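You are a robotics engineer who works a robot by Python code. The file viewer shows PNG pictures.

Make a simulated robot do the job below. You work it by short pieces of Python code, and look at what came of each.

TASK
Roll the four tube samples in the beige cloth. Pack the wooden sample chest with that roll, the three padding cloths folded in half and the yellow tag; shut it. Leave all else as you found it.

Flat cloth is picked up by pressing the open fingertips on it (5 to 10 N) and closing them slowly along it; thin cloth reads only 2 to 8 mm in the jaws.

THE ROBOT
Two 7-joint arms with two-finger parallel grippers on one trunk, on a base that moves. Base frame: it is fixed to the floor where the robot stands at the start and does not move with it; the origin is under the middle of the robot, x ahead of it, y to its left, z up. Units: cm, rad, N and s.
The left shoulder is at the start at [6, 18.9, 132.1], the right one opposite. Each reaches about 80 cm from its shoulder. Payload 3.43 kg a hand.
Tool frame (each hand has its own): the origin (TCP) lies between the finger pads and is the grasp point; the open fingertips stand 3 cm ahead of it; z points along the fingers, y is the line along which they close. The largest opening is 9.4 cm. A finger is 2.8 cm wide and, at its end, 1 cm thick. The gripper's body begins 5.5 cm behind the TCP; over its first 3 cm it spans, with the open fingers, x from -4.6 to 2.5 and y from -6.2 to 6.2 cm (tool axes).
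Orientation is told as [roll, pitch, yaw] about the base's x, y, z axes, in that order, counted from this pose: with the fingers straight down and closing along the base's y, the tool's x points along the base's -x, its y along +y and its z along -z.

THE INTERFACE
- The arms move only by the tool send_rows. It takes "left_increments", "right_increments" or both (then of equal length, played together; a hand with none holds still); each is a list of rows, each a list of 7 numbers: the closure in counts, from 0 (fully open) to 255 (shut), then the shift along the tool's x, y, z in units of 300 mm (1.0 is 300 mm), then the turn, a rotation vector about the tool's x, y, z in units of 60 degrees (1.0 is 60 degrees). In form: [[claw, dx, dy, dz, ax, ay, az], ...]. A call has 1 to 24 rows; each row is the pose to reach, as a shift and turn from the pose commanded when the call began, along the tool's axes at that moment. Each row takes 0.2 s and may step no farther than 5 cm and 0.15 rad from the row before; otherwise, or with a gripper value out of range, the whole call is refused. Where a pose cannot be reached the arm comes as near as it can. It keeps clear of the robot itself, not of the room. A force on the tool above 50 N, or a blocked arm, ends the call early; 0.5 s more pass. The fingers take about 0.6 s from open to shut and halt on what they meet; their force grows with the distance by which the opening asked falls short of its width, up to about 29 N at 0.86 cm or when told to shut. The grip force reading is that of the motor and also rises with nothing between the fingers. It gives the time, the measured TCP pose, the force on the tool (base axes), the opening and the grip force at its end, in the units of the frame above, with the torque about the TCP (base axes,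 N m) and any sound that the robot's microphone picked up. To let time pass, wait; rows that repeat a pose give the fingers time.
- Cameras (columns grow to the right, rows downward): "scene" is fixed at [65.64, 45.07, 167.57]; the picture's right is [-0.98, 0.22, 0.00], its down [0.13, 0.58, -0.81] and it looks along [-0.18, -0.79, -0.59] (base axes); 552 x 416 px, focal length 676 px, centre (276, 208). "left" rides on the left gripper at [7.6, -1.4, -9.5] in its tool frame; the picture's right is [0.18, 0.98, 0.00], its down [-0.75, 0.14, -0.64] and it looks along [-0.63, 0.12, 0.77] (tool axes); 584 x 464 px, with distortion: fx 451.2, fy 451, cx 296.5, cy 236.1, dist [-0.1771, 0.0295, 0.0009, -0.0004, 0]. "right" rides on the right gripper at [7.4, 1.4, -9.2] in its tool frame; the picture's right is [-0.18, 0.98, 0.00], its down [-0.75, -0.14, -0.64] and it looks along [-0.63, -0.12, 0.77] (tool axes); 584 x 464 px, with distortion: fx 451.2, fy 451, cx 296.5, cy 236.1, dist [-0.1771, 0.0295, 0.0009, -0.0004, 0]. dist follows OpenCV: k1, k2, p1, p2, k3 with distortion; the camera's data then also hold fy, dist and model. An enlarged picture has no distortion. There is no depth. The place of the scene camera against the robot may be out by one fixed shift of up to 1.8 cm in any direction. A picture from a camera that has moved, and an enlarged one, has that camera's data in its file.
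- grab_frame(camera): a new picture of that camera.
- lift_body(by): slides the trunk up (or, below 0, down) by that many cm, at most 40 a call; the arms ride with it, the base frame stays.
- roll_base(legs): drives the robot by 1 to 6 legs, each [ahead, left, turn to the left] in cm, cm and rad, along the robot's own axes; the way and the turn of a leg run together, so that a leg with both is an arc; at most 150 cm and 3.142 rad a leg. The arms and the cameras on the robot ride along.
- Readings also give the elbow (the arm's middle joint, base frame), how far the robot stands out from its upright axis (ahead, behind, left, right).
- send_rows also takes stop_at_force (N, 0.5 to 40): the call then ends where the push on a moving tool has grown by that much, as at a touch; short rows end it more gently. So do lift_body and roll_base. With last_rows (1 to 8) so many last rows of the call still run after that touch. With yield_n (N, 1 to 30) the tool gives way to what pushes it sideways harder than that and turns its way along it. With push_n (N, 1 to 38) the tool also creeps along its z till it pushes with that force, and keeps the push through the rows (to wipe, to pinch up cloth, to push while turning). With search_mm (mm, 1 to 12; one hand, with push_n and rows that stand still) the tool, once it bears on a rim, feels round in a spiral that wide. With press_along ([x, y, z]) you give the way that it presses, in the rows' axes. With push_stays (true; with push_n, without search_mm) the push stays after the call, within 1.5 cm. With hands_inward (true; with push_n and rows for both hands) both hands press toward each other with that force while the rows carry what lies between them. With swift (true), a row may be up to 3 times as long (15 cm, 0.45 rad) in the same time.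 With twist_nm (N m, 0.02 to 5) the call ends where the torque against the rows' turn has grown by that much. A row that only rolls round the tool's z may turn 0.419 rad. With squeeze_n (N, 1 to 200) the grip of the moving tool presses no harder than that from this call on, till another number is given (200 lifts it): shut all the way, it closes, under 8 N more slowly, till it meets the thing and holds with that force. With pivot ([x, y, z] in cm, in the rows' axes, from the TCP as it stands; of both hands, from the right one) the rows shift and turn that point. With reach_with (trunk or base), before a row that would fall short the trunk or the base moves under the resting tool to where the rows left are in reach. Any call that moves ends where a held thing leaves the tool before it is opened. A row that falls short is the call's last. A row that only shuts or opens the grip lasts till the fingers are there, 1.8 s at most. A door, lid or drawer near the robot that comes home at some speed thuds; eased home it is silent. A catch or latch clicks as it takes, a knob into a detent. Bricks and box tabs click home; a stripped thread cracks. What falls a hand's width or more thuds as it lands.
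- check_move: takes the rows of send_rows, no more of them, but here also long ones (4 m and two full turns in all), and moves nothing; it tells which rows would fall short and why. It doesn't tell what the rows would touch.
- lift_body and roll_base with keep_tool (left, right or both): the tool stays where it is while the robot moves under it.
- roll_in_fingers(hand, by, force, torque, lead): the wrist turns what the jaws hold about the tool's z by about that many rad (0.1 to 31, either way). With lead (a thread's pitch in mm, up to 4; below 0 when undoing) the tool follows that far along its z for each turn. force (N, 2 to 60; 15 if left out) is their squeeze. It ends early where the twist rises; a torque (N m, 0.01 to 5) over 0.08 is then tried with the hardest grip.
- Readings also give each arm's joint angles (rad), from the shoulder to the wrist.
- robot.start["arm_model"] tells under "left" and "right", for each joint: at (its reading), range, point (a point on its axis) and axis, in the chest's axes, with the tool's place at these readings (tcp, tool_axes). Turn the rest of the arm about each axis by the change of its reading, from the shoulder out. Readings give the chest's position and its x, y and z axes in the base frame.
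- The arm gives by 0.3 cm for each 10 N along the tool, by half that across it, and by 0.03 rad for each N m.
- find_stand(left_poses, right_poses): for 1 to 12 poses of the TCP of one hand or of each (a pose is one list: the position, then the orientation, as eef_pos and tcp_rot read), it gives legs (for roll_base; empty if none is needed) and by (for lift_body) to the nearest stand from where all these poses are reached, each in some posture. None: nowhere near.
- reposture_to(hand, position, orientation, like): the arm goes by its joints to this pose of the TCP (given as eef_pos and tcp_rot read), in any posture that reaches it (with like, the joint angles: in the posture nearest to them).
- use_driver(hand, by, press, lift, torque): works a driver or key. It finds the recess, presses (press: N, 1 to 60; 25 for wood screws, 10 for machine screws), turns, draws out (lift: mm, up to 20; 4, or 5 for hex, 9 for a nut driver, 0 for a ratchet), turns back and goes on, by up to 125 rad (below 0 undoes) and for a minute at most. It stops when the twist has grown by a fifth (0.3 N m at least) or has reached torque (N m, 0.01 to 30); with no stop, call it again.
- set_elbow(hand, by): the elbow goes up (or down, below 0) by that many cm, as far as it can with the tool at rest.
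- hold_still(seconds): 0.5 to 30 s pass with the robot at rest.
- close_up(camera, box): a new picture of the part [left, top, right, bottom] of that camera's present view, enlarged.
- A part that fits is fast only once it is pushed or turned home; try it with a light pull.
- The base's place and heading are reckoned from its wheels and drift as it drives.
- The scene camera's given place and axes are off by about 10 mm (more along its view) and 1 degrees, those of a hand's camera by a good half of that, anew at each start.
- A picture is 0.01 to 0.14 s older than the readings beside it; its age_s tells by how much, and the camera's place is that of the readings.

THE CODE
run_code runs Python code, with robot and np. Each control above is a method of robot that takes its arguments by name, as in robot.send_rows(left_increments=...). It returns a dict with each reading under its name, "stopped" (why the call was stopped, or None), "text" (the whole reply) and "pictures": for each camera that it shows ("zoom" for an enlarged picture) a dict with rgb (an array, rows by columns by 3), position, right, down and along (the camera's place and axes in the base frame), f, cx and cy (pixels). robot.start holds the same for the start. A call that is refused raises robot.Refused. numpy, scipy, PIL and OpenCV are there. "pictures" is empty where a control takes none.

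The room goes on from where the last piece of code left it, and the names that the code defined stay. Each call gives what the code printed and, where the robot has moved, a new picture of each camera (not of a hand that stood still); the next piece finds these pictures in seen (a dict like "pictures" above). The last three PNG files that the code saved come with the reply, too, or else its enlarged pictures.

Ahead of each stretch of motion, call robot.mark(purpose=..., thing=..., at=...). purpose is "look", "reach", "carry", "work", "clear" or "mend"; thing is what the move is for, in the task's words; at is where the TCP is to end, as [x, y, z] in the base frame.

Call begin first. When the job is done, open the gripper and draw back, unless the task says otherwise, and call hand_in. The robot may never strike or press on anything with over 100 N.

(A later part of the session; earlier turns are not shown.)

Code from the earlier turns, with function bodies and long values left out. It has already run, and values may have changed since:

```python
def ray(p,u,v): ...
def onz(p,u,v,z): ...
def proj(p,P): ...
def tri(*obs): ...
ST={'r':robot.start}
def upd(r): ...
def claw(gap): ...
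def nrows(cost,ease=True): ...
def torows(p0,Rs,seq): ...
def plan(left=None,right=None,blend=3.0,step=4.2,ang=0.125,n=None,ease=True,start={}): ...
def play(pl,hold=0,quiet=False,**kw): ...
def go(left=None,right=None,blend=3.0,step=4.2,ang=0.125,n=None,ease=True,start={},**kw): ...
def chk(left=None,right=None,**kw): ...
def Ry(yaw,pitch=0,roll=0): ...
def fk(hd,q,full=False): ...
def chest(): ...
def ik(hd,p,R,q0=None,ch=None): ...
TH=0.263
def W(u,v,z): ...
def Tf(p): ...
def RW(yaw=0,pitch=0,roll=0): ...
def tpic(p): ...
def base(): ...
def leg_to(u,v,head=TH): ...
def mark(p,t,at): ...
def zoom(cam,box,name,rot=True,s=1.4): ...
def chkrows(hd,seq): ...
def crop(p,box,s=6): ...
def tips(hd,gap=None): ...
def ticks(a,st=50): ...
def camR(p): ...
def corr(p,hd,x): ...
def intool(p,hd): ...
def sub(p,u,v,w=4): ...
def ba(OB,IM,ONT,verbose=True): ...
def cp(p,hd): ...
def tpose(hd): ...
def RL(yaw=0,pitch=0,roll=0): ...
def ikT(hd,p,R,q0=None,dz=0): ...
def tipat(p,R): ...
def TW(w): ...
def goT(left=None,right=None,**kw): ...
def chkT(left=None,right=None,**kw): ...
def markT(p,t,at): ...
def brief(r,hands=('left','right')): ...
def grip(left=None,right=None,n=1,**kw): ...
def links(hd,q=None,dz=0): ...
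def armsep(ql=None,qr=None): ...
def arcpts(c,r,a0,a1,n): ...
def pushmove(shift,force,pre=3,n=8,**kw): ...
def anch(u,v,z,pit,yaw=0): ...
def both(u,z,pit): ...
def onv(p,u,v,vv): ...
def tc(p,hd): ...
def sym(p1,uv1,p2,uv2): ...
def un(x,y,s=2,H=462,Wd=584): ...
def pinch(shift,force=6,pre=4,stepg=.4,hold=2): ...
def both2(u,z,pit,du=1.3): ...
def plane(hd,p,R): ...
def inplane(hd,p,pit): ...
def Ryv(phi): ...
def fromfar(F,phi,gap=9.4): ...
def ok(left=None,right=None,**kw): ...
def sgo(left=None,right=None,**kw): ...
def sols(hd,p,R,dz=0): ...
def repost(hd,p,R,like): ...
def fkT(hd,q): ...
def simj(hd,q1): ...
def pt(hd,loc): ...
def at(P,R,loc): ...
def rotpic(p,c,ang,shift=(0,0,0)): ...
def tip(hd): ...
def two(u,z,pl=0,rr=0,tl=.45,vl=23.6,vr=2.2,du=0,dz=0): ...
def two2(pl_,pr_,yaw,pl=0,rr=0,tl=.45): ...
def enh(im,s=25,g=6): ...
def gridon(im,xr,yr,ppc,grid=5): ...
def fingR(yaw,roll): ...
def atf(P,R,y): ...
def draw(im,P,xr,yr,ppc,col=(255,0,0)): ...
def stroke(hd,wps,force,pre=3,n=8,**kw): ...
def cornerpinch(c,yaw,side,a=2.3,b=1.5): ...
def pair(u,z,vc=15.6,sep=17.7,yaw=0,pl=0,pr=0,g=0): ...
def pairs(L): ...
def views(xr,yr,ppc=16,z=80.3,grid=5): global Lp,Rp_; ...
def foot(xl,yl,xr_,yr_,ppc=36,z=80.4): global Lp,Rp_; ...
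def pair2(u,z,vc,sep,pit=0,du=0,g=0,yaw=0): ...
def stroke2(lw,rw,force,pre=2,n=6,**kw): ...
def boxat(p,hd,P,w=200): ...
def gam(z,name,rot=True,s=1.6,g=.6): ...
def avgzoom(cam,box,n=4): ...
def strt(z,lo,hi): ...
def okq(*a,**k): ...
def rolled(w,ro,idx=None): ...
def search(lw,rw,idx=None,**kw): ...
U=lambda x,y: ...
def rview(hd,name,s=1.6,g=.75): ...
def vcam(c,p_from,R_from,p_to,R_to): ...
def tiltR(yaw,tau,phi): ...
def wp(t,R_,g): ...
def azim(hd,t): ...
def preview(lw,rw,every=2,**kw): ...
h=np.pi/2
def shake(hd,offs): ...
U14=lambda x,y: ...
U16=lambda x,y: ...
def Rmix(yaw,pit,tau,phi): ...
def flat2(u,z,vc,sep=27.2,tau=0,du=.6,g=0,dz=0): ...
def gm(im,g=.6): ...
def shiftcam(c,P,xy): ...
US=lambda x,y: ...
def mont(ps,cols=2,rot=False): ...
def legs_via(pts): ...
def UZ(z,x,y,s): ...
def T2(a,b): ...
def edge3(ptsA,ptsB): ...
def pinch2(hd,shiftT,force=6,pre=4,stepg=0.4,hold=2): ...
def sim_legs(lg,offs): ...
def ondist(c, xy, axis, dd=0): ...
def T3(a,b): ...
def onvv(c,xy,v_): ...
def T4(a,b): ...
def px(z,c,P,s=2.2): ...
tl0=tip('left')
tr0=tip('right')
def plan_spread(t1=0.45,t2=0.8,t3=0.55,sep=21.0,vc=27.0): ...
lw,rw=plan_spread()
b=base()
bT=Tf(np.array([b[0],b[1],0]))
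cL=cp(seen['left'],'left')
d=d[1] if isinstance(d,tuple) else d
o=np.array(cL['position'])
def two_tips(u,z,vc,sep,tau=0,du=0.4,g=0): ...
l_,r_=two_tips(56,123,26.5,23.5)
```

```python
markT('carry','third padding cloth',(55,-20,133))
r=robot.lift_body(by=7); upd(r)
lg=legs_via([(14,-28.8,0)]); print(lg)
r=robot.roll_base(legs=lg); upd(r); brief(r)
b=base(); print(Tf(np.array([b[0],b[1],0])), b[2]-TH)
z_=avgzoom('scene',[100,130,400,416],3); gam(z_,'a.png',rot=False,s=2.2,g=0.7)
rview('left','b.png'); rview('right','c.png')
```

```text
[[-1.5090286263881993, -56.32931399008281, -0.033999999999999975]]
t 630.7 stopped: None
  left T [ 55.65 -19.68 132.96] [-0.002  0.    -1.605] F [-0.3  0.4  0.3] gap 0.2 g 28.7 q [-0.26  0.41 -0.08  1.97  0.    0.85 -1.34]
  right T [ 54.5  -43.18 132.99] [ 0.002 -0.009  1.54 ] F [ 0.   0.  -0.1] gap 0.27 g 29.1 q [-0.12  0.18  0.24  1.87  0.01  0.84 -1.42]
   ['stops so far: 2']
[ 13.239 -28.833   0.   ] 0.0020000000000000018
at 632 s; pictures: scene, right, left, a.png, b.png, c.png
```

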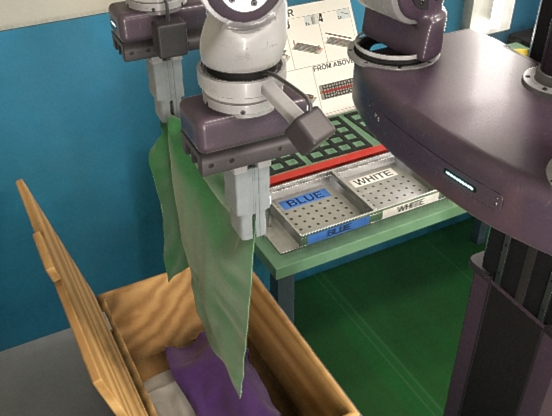

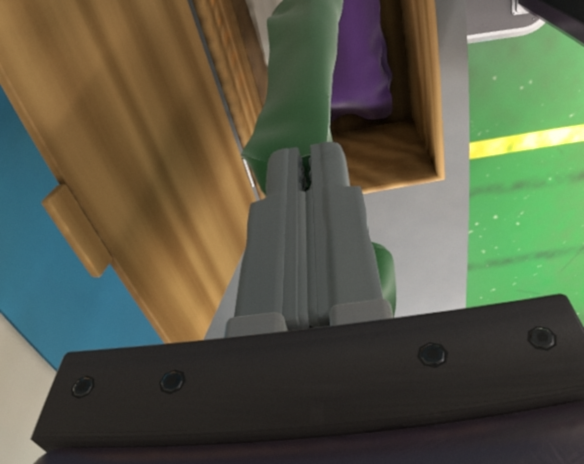

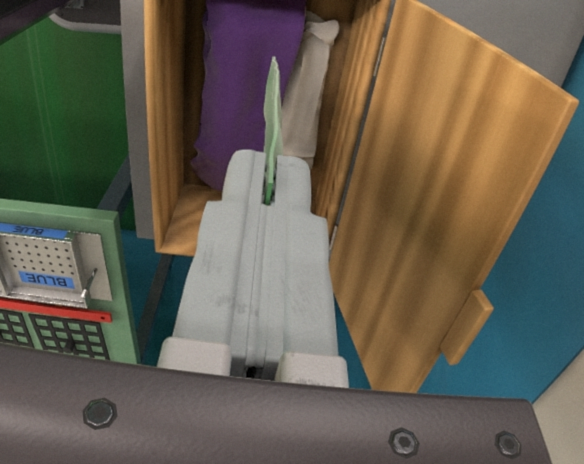

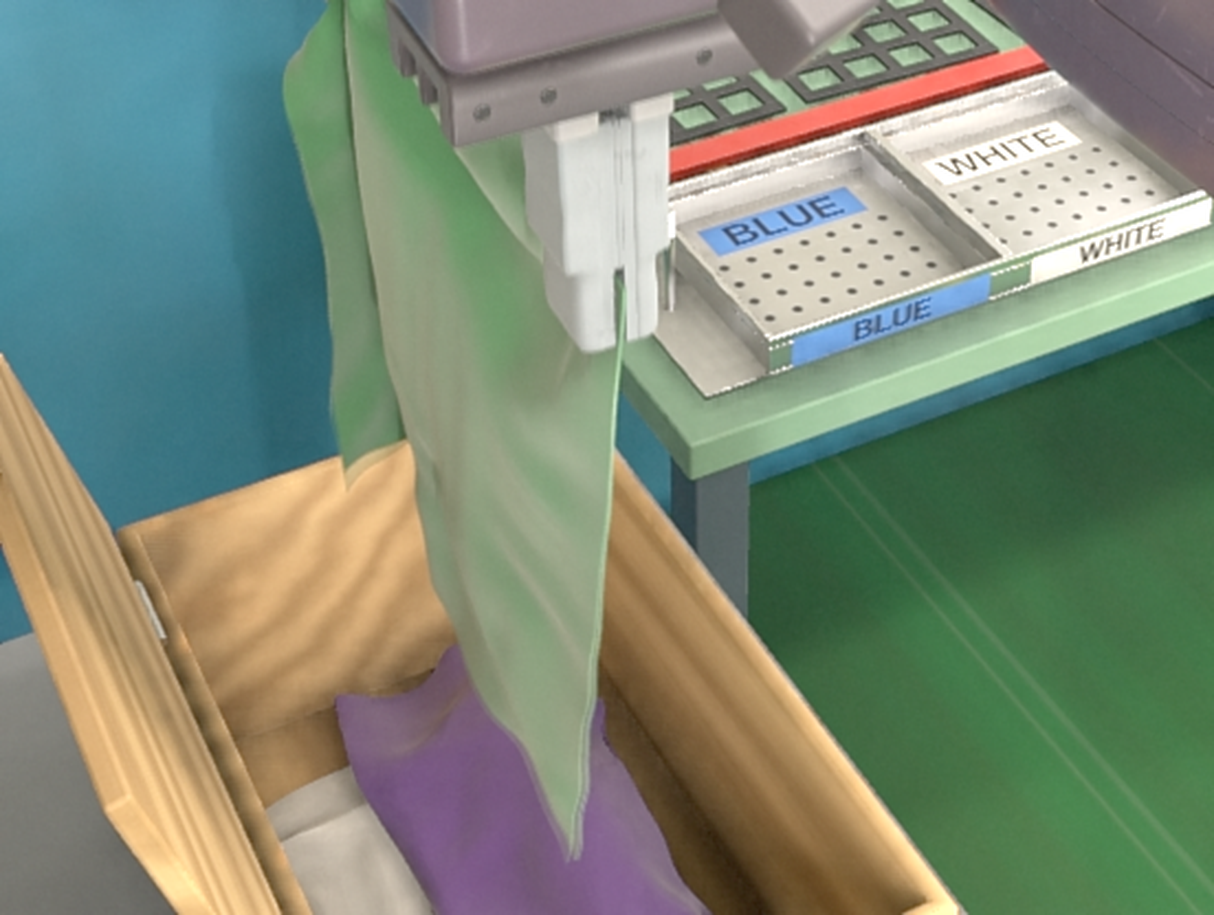

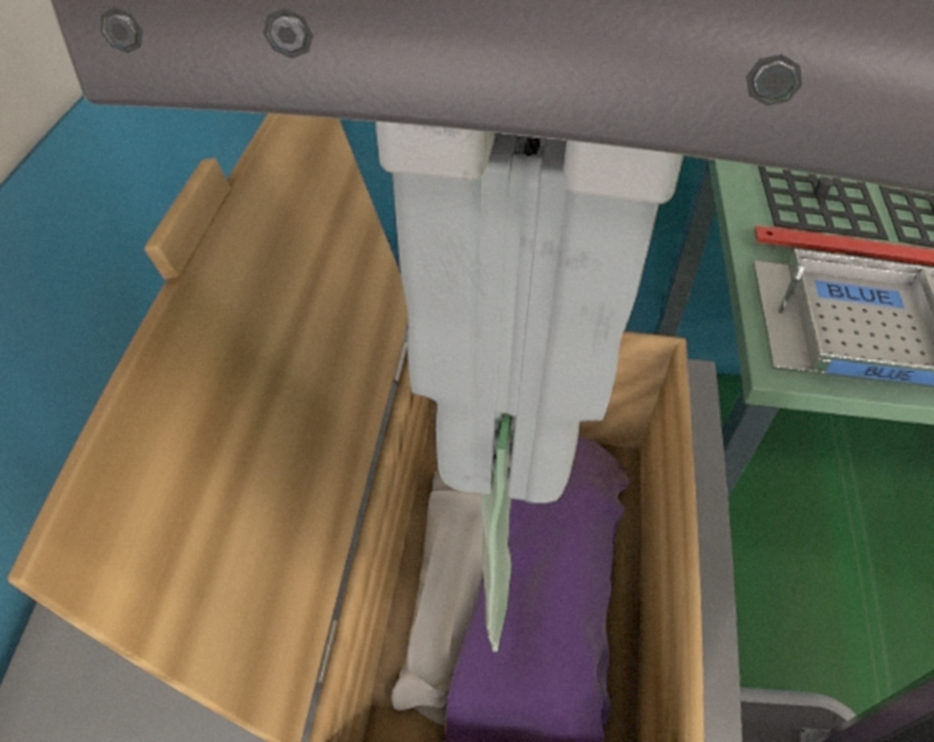

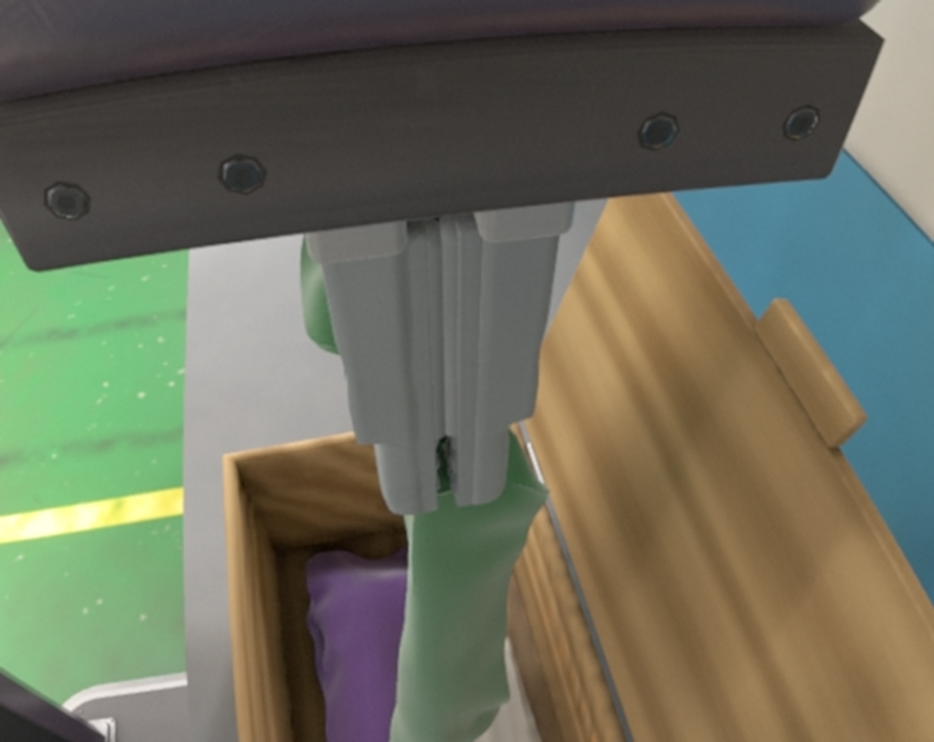

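```python
zc_=avgzoom('scene',[130,85,250,215],3); gam(zc_,'a.png',rot=False,s=2.2,g=0.7)
zs_=avgzoom('scene',[110,90,330,416],3); gam(zs_,'b.png',rot=False,s=2.4,g=0.7)
cLl=cp(seen['left'],'left'); cRr=cp(seen['right'],'right')
print('front-right outer top (left cam)',onz(cLl,155,253,97),' front-left outer top (right cam)',onz(cRr,444,181,97))
print('left cam front edge',onz(cLl,144,10,97),'hinge side',onz(cLl,388,5,97), 'right cam front edge',onz(cRr,433,5,97),'back', onz(cRr,195,5,97))
print(tip('left'),tip('right'))
```

```text
front-right outer top (left cam) [ 42.439 -54.556  97.   ]  front-left outer top (right cam) [ 41.402 -17.419  97.   ]
left cam front edge [ 42.318 -22.618  97.   ] hinge side [ 65.438 -18.893  97.   ] right cam front edge [ 41.78  -39.089  97.   ] back [ 64.699 -43.942  97.   ]
[ 55.64  -19.683 129.96 ] [ 54.492 -43.156 129.99 ]
at 634 s; pictures: a.png, b.png
```

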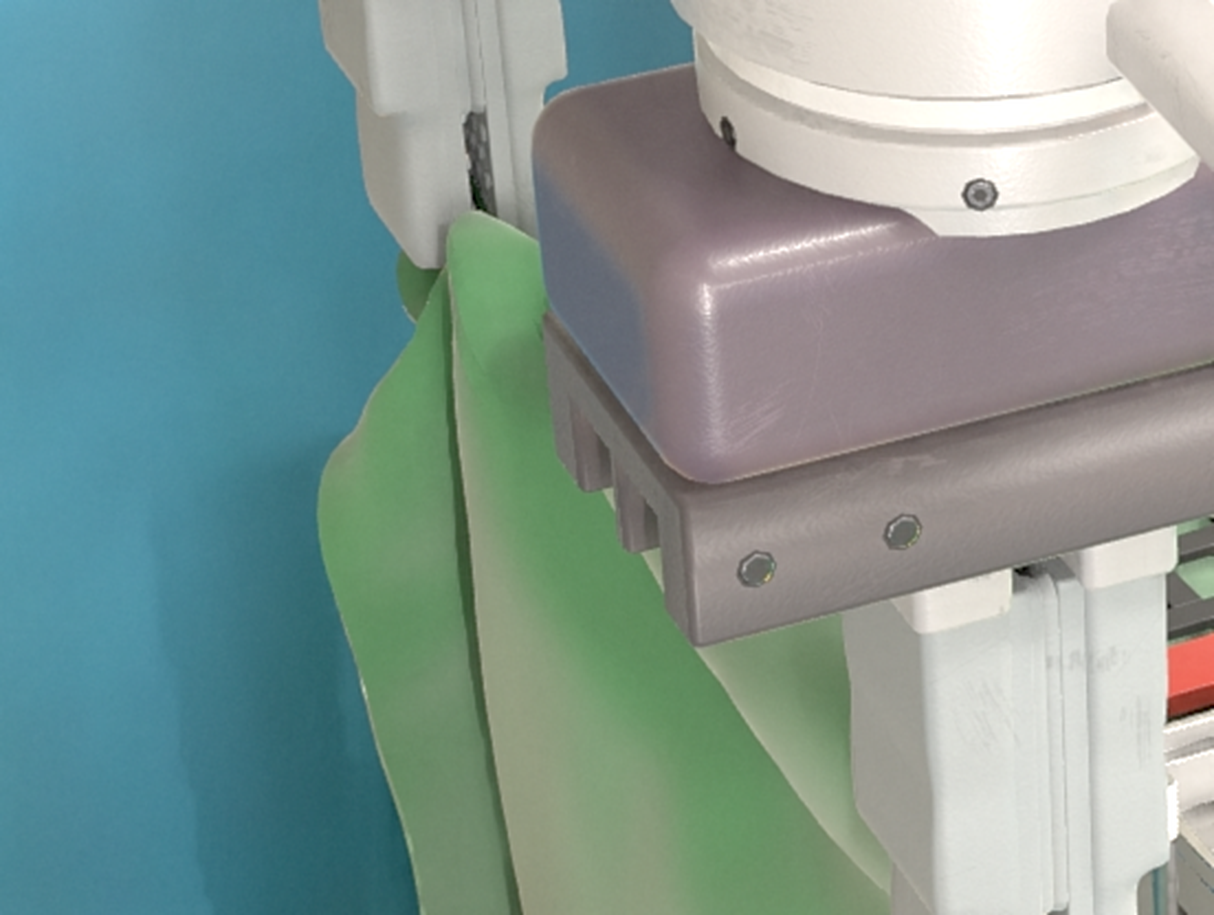

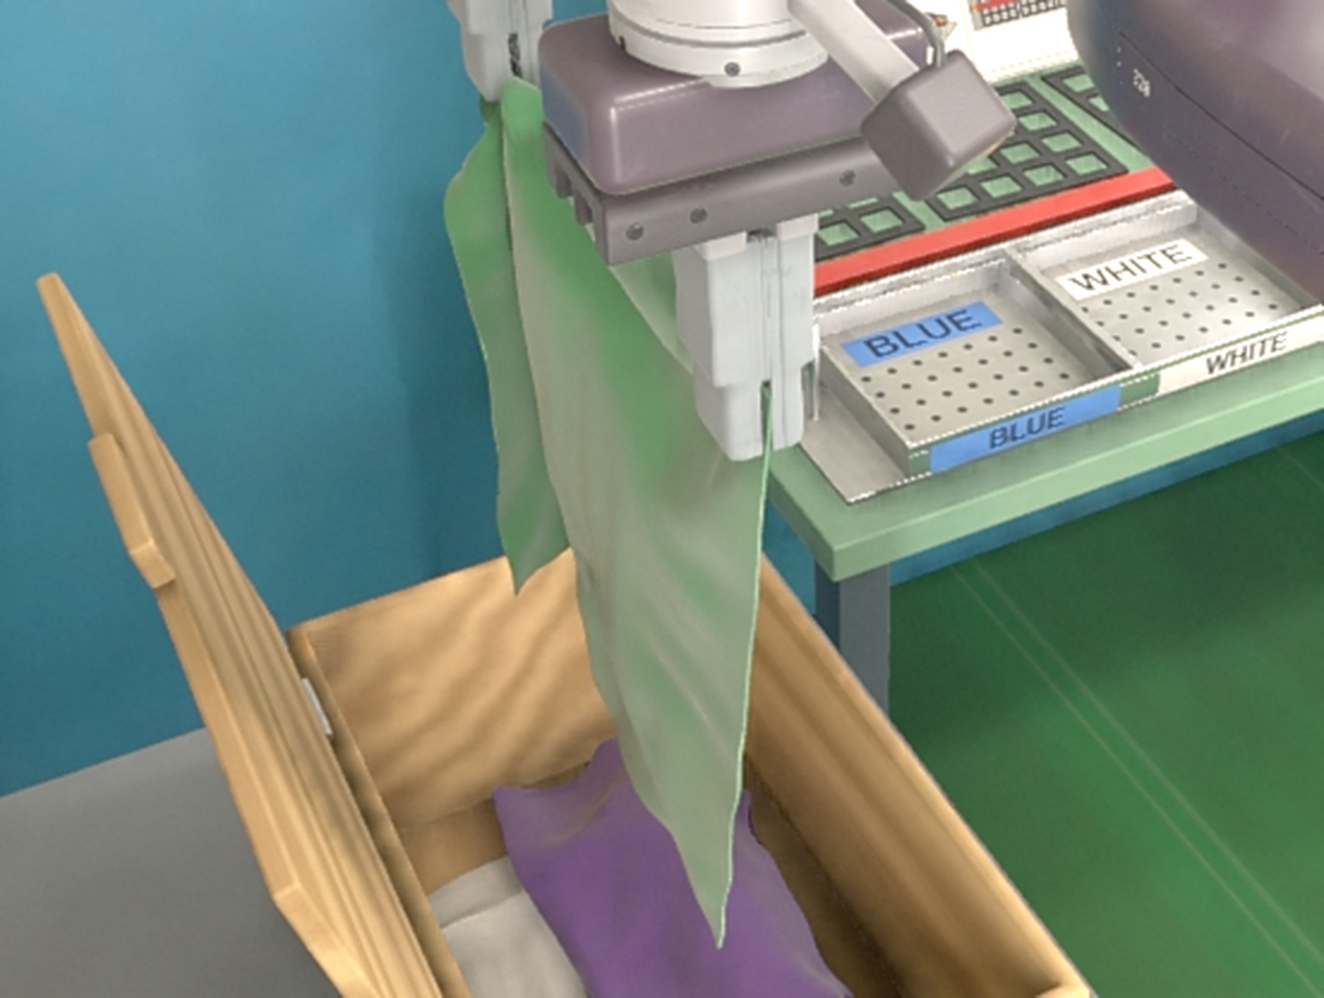

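```python
cs_=tpic(zs_)
def US_(x,y,s=2.4): return ((x+.5)/s-.5,(y+.5)/s-.5)
# calibrate the scene camera on the two fingertip ends
Pl=pt('left',(1.4,0,3)); Pr=pt('right',(-1.4,0,3))
for P,xy in ((Pl,(768,455)),(Pr,(520,100))):
    print(np.round(P,1), (np.ravel(proj(cs_,P))[:2]+.5)*2.4, xy)
csl=shiftcam(cs_,Pl,US_(768,455)); csr=shiftcam(cs_,Pr,US_(520,100))
print('left bottom',tri((csl,*US_(720,947)),(cLl,275,55)))
def onu(c,xy,u_):
    o=np.array(c['position']); d=ray(c,*xy)
    if isinstance(d,tuple): d=d[1]
    return o+d*(u_-o[0])/d[0]
for nm,xy in dict(lb=(720,947),m1=(675,845),m2=(640,795),m3=(600,690),m4=(580,590),top=(690,368),top2=(612,268)).items():
    print(nm,np.round(onu(csl,US_(*xy),55.5),1))
print('right bottom',[np.round(onu(csr,US_(518,595),uu),1) for uu in (55,56,57,58)])
zr_=avgzoom('right',[200,0,400,160],3); gam(zr_,'a.png',s=1.8,g=0.7)
```

```text
[ 55.7 -18.3 130. ] [709.44  416.304] (768, 455)
[ 54.5 -41.8 130. ] [474.768  71.888] (520, 100)
left bottom (array([ 55.449, -24.594,  99.89 ]), [0.07, 0.07])
lb [ 55.5 -24.3 100.2]
m1 [ 55.5 -28.5 102.1]
m2 [ 55.5 -32.2 101.4]
m3 [ 55.5 -36.1 104.2]
m4 [ 55.5 -37.5 108.9]
top [ 55.5 -24.3 129.2]
top2 [ 55.5 -30.7 129.3]
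right bottom [array([ 55. , -48.5,  99.2]), array([ 56. , -45.1, 102.4]), array([ 57. , -41.6, 105.7]), array([ 58. , -38.2, 108.9])]
at 634 s; pictures: a.png
```

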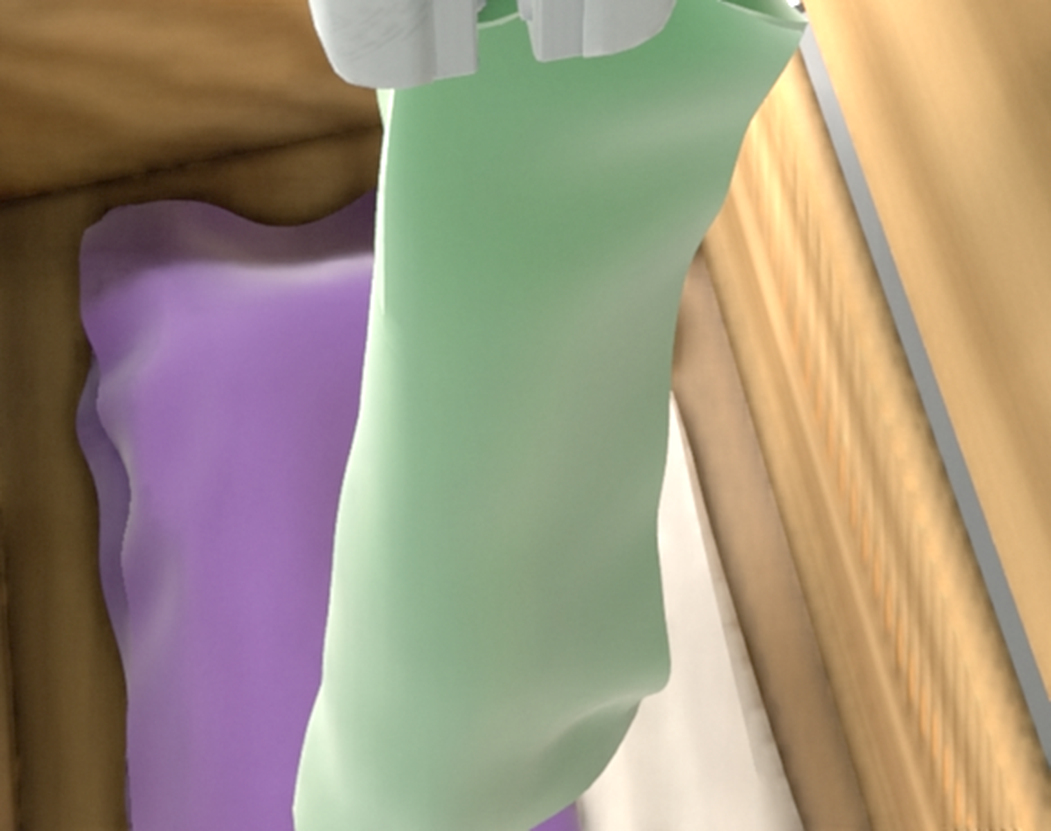

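```python
l_,r_=two_tips(53,129,-35.9,26.0,du=0.7)
markT('carry','third padding cloth',l_[0])
r=sgo([l_],[r_],step=1.0,hold=2)
zs_=avgzoom('scene',[110,70,330,396],2); gam(zs_,'a.png',rot=False,s=2.4,g=0.7)
```

```text
t 636.4 stopped: None
  left T [ 53.33 -22.95 131.97] [ 0.002 -0.004 -1.569] F [-0.4 -4.2  0.4] gap 0.2 g 28.5 q [-0.37  0.38 -0.06  2.02  0.    0.79 -1.2 ]
  right T [ 52.68 -48.75 132.03] [0.    0.    1.568] F [-0.   4.9  0. ] gap 0.27 g 29.0 q [ 0.04  0.12  0.28  1.96 -0.    0.78 -1.6 ]
   ['stops so far: 2']
at 637 s; pictures: scene, right, left, a.png
```

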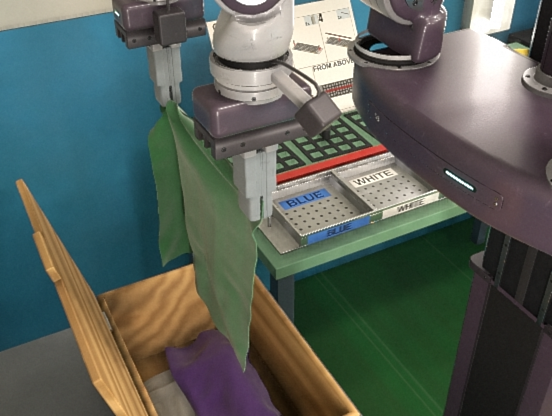

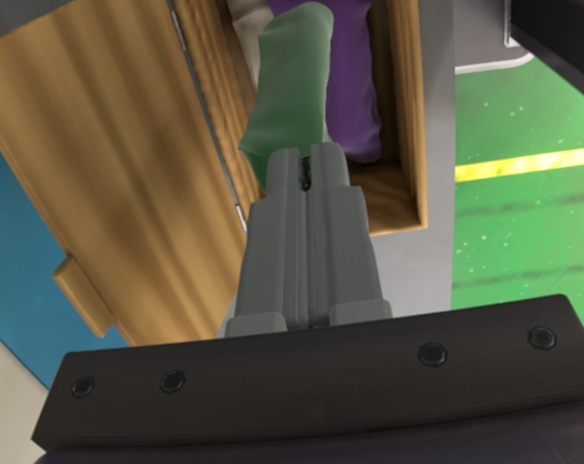

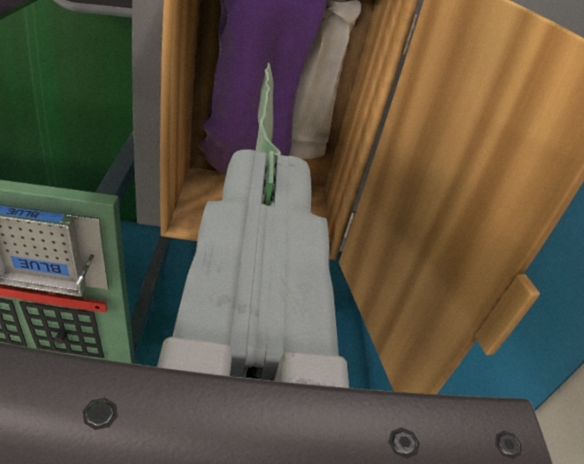

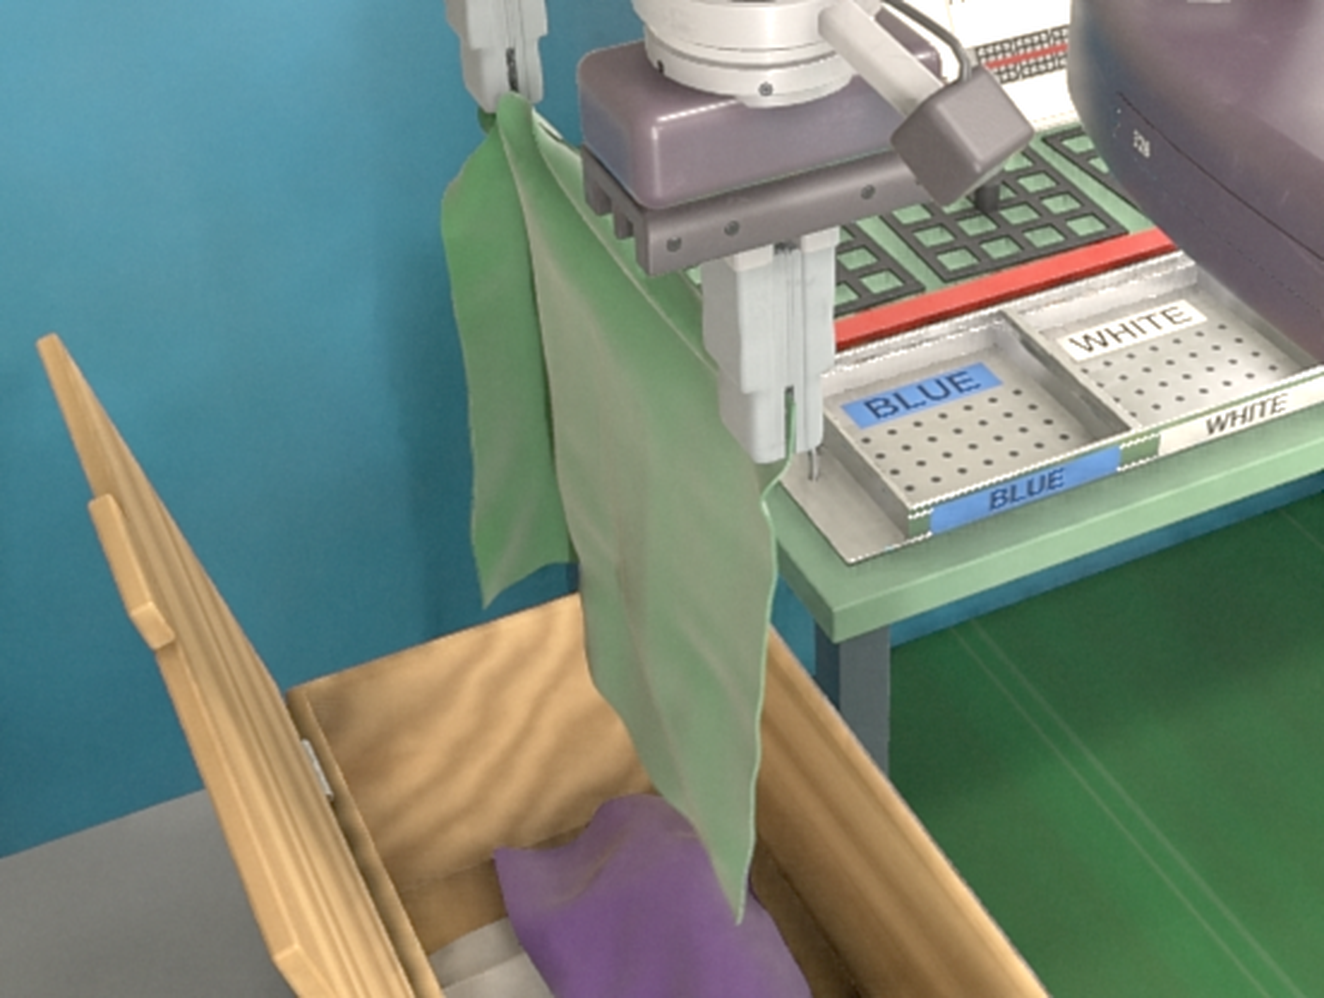

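```python
def lr(ul,zl,ur,zr,tau=0,vl=-23.6,vr=-47.9,g=0,taur=None):
    a=np.array([ul,vl,zl],float); c=np.array([ur,vr,zr],float)
    return wp(a,tiltR(-h,tau,azim('left',a)),g), wp(c,tiltR(h,tau if taur is None else taur,azim('right',c)),g)
seq=[lr(51.5,129.5,50.8,127.3,vl=-23.5,vr=-48.2),lr(48,129.5,47.3,124.5)]
lw=[s_[0] for s_ in seq]; rw=[s_[1] for s_ in seq]
markT('carry','third padding cloth',lw[-1][0])
r=sgo(lw,rw,step=1.2,hold=2)
zs_=avgzoom('scene',[130,70,350,396],2); gam(zs_,'a.png',rot=False,s=2.4,g=0.7)
```

```text
t 639.0 stopped: None
  left T [ 48.05 -23.48 132.48] [ 0.     0.    -1.568] F [-0.5 -1.  -0.1] gap 0.2 g 28.8 q [-0.45  0.24 -0.03  2.18  0.    0.75 -1.12]
  right T [ 47.32 -47.94 127.48] [0.    0.004 1.569] F [-0.   1.1  0.5] gap 0.27 g 28.8 q [ 0.01  0.04  0.39  2.15 -0.    0.56 -1.58]
   ['stops so far: 2']
at 639 s; pictures: scene, right, left, a.png
```

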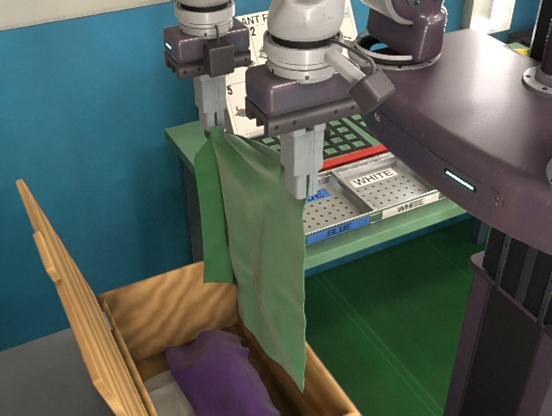

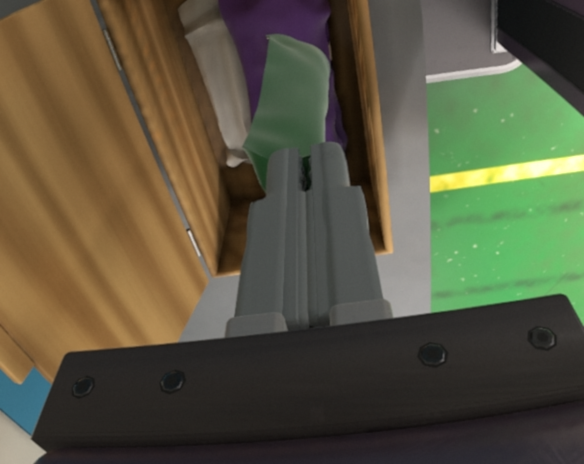

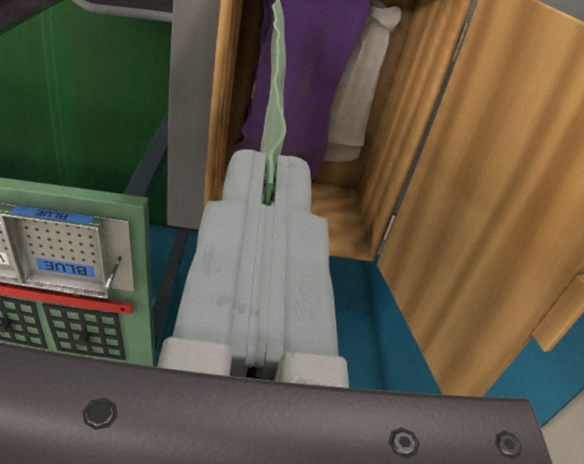

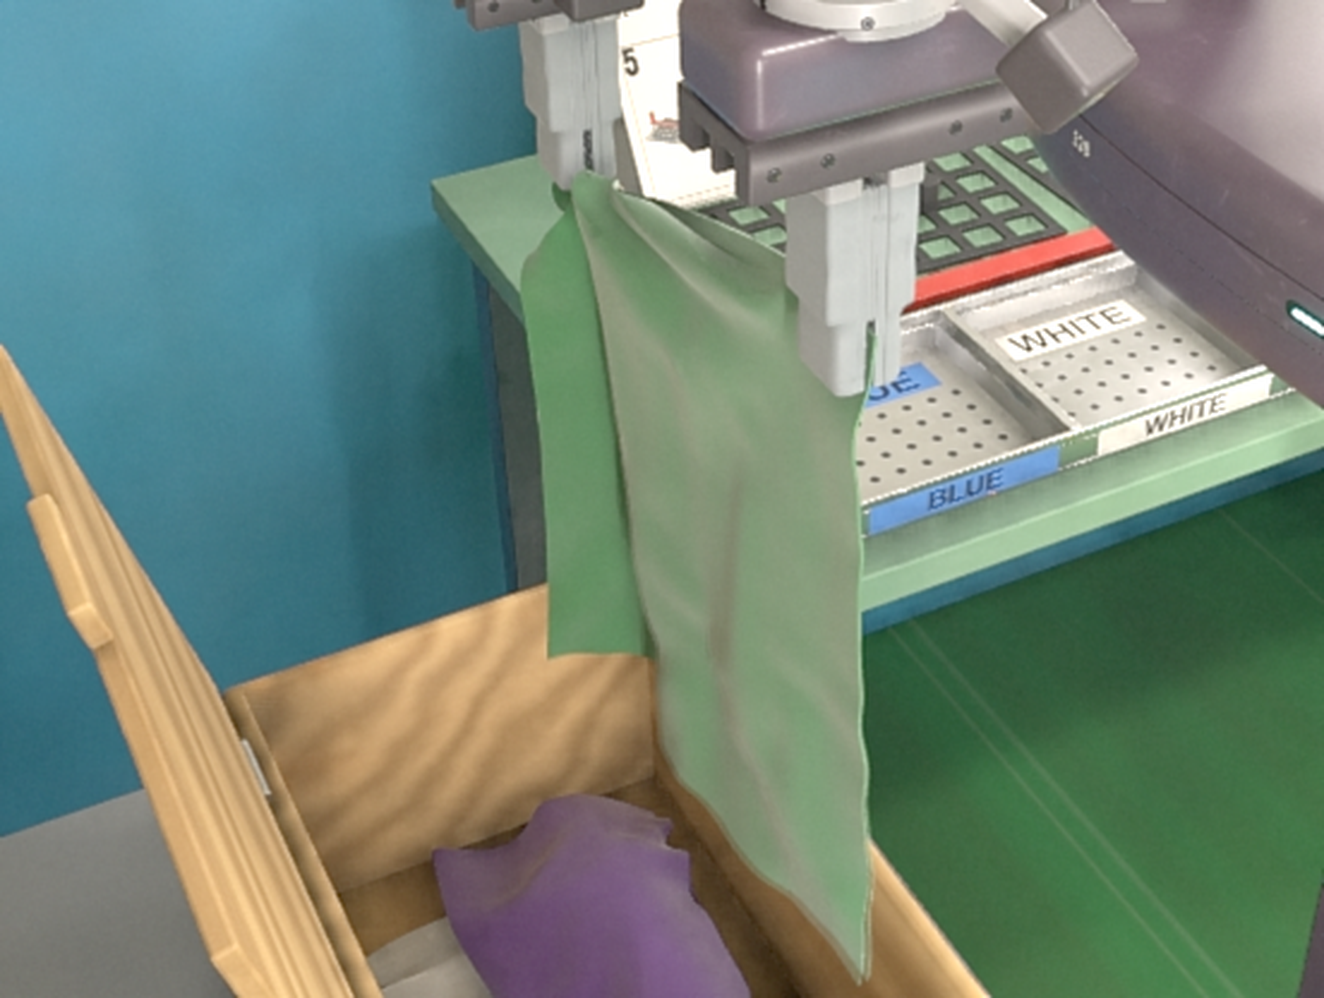

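```python
print(ST['r']['chest position'], ST['r']['trunk travel left (down, up)'])
pl=[np.array(x,float) for x in [(50,-24,133),(52,-25,136),(53.5,-26,137.5),(53.5,-26,137.5)]]
pr=[np.array(x,float) for x in [(50,-46,124),(52,-43,120.5),(53,-36.5,116),(53,-29.5,114)]]
Rl=[Rmix(-h,pp,tt,azim('left',p_)) for p_,pp,tt in zip(pl,(0.08,0.2,0.35,0.45),(0.12,0.25,0.35,0.38))]
Rr_=[Rmix(h,pp,tt,azim('right',p_)) for p_,pp,tt in zip(pr,(0,-0.4,-1.0,-1.5),(0.55,0.8,0.45,0))]
lw=[wp(a,b,0) for a,b in zip(pl,Rl)]; rw=[wp(a,b,0) for a,b in zip(pr,Rr_)]
preview(lw,rw,ang=0.12)
```

```text
[20.69, -24.14, 140.25] [-97.5, 1.5]
0 d 24.8 sep 24.2 [-0.45  0.24 -0.03  2.17 -0.01  0.75 -1.11] [ 0.01  0.01  0.41  2.18 -0.    0.48 -1.58]
2 d 24.3 sep 23.5 [-0.47  0.22 -0.05  2.16 -0.05  0.77 -1.06] [-0.01 -0.1   0.49  2.29  0.04  0.19 -1.6 ]
4 d 23.8 sep 23.0 [-0.49  0.21 -0.07  2.14 -0.1   0.79 -1.01] [-0.04 -0.24  0.67  2.34 -0.05 -0.13 -1.48]
6 d 23.4 sep 23.7 [-0.51  0.2  -0.08  2.13 -0.15  0.8  -0.95] [ 0.11 -0.11  0.68  2.41 -0.52 -0.52 -1.19]
8 d 23.4 sep 24.6 [-0.54  0.2  -0.09  2.1  -0.21  0.82 -0.88] [ 0.29  0.05  0.77  2.33 -0.82 -0.83 -1.17]
10 d 23.3 sep 25.1 [-0.57  0.2  -0.1   2.08 -0.26  0.84 -0.81] [ 0.38  0.24  0.78  2.2  -1.09 -0.97 -1.08]
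12 d 23.3 sep 25.4 [-0.6   0.21 -0.11  2.06 -0.32  0.87 -0.74] [ 0.39  0.44  0.69  2.08 -1.36 -1.01 -0.84]
14 d 23.5 sep 25.8 [-0.63  0.23 -0.11  2.03 -0.38  0.9  -0.67] [ 0.37  0.64  0.62  1.93 -1.58 -1.1  -0.61]
16 d 23.6 sep 26.0 [-0.66  0.24 -0.11  2.01 -0.43  0.93 -0.61] [ 0.32  0.83  0.55  1.77 -1.71 -1.23 -0.4 ]
18 d 23.6 sep 24.5 [-0.68  0.31 -0.21  2.06 -0.48  0.94 -0.55] [ 0.25  0.98  0.51  1.66 -1.74 -1.35 -0.2 ]
20 d 23.7 sep 23.4 [-0.7   0.31 -0.21  2.07 -0.52  0.94 -0.5 ] [ 0.18  1.12  0.47  1.55 -1.74 -1.47 -0.03]
21 d 23.8 sep 23.2 [-0.7   0.31 -0.21  2.07 -0.53  0.94 -0.48] [ 0.16  1.15  0.46  1.53 -1.73 -1.5   0.01]
ok False
at 641 s; pictures: scene
```

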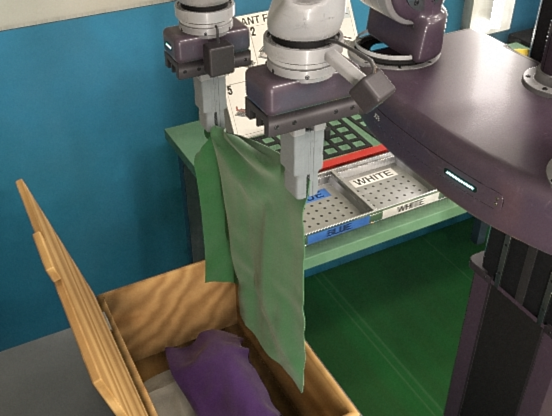

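```python
pl=[np.array(x,float) for x in [(50,-24,132.5),(52,-24.5,135.3),(53.5,-25,137),(53.5,-25,137)]]
pr=[np.array(x,float) for x in [(50,-46,123.5),(52,-42.5,120),(53,-35.5,115.5),(53,-28.8,113.6)]]
Rl=[Rmix(-h,pp,tt,azim('left',p_)) for p_,pp,tt in zip(pl,(0.06,0.15,0.25,0.3),(0.12,0.27,0.38,0.4))]
Rr_=[Rmix(h,pp,tt,azim('right',p_)) for p_,pp,tt in zip(pr,(0,-0.4,-1.0,-1.5),(0.55,0.8,0.45,0))]
lw=[wp(a,b,0) for a,b in zip(pl,Rl)]; rw=[wp(a,b,0) for a,b in zip(pr,Rr_)]
preview(lw,rw,ang=0.12,every=4)
if okq(lw,rw,ang=0.12):
    markT('mend','third padding cloth, bunched corner',rw[-1][0])
    r=sgo(lw,rw,ang=0.12)
    zs_=avgzoom('scene',[130,30,350,356],2); gam(zs_,'a.png',rot=False,s=2.4,g=0.7)
    rview('right','b.png')
```

```text
0 d 24.8 sep 24.2 [-0.45  0.24 -0.03  2.17 -0.01  0.75 -1.11] [ 0.01  0.01  0.41  2.18 -0.    0.48 -1.58]
4 d 23.8 sep 23.1 [-0.47  0.21 -0.06  2.16 -0.07  0.76 -1.04] [-0.04 -0.25  0.72  2.32 -0.05 -0.14 -1.48]
8 d 23.0 sep 24.4 [-0.5   0.18 -0.07  2.15 -0.14  0.75 -0.96] [ 0.27  0.04  0.82  2.3  -0.81 -0.83 -1.16]
12 d 22.8 sep 25.1 [-0.53  0.17 -0.09  2.14 -0.23  0.75 -0.86] [ 0.36  0.43  0.75  2.04 -1.33 -1.02 -0.85]
16 d 23.3 sep 26.1 [-0.57  0.17 -0.09  2.12 -0.34  0.76 -0.74] [ 0.29  0.82  0.6   1.74 -1.68 -1.23 -0.41]
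20 d 23.6 sep 25.5 [-0.62  0.18 -0.09  2.1  -0.45  0.8  -0.61] [ 0.16  1.11  0.51  1.52 -1.72 -1.47 -0.03]
21 d 23.7 sep 25.2 [-0.62  0.18 -0.09  2.1  -0.46  0.8  -0.6 ] [ 0.14  1.14  0.5   1.49 -1.71 -1.5   0.01]
ok True
t 645.5 stopped: None
  left T [ 52.48 -25.45 139.51] [ 0.365  0.128 -1.504] F [-1.   0.3 -7.5] gap 0.2 g 29.3 q [-0.63  0.18 -0.1   2.12 -0.47  0.79 -0.59]
  right T [ 52.91 -31.79 114.  ] [ 0.023 -1.511  1.559] F [1.7 5.2 9. ] gap 0.24 g 28.6 q [ 0.14  1.15  0.49  1.49 -1.72 -1.51  0.  ]
   ['stops so far: 2']
at 646 s; pictures: scene, right, left, a.png, b.png
```

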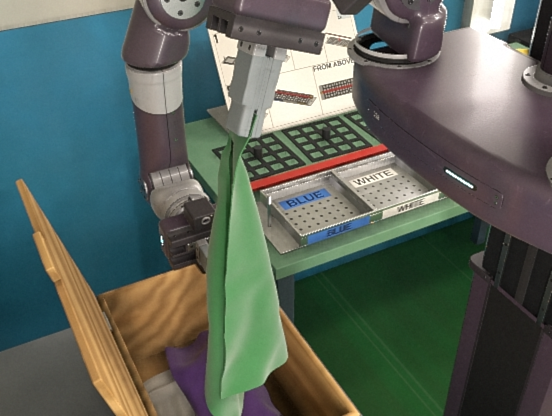

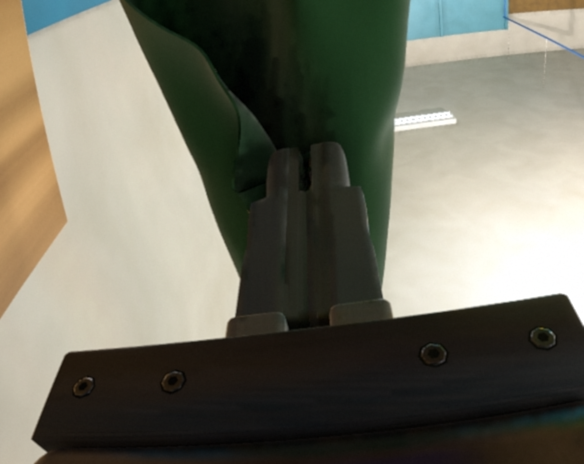

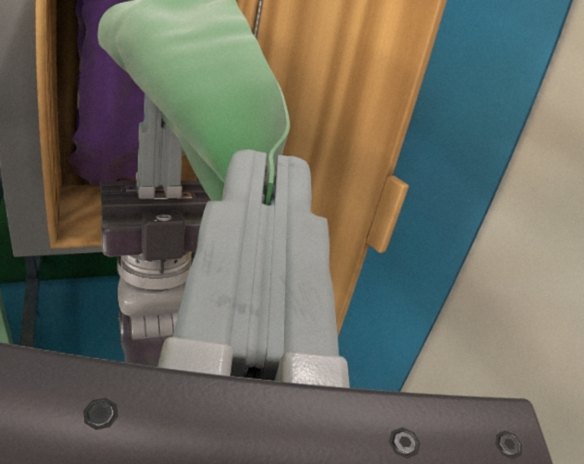

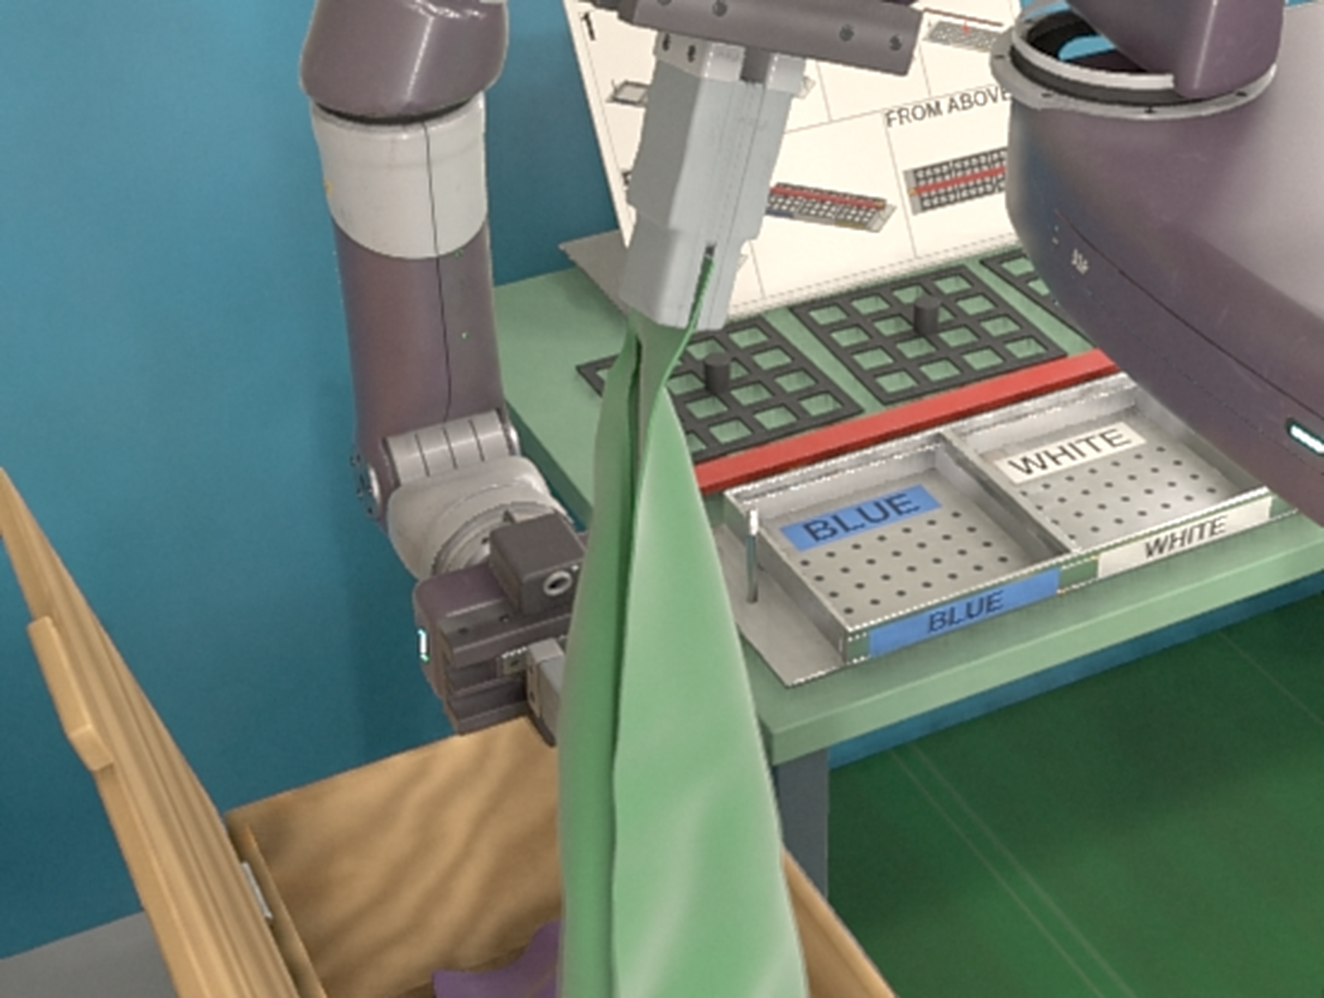

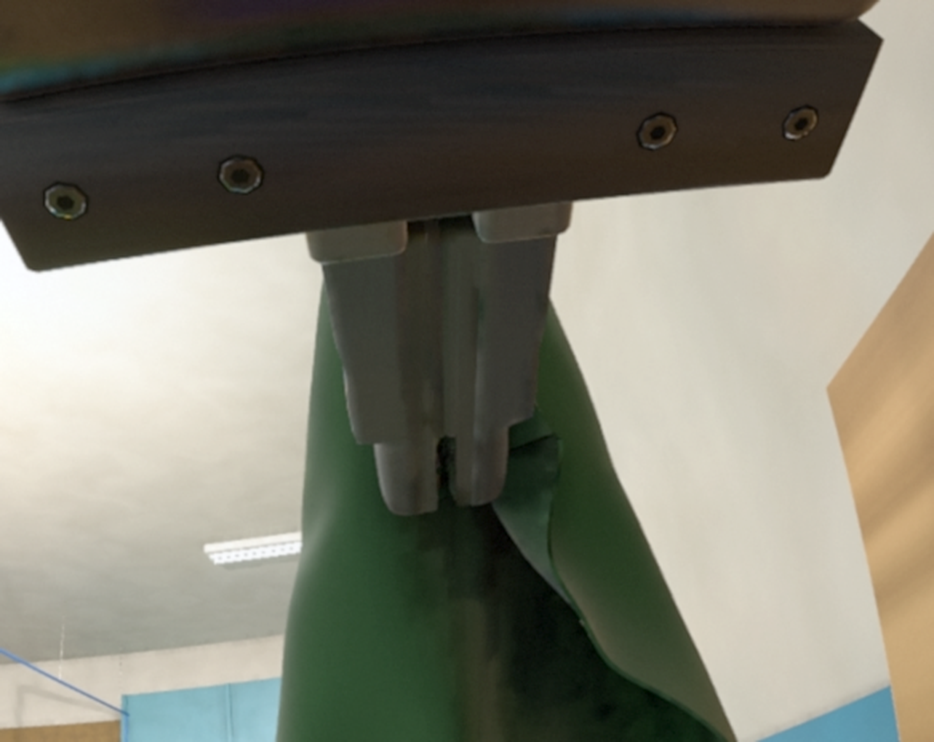

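```python
RR=RL(h,-1.5)
rw=[wp(np.array([53,-28.6,114.6]),RR,0),wp(np.array([53,-28.6,114.7]),RR,2.0),wp(np.array([53,-30.5,114.5]),RR,3.0),wp(np.array([53,-37,112]),RL(h,-1.35),3.0)]
markT('mend','third padding cloth, bunched corner',rw[-1][0])
r=sgo(None,rw[:2],n=4)
r=sgo(None,rw[2:],step=2)
zJ1=avgzoom('right',[0,0,584,464],3); gam(zJ1,'a.png',s=2,g=0.5)
rview('left','b.png')
```

```text
t 648.2 stopped: None
  right T [ 53.01 -31.46 114.77] [ 0.005 -1.494  1.559] F [1.4 4.9 1.5] gap 2.04 g 0.0 q [ 0.13  1.11  0.5   1.53 -1.7  -1.49 -0.  ]
   ['stops so far: 2']
t 650.1 stopped: None
  right T [ 53.01 -39.98 112.65] [-0.005 -1.353  1.575] F [1.2 4.6 1.2] gap 3.03 g 0.1 q [ 0.36  1.11  0.47  1.49 -1.94 -1.38  0.06]
   ['stops so far: 2']
at 651 s; pictures: scene, right, a.png, b.png
```

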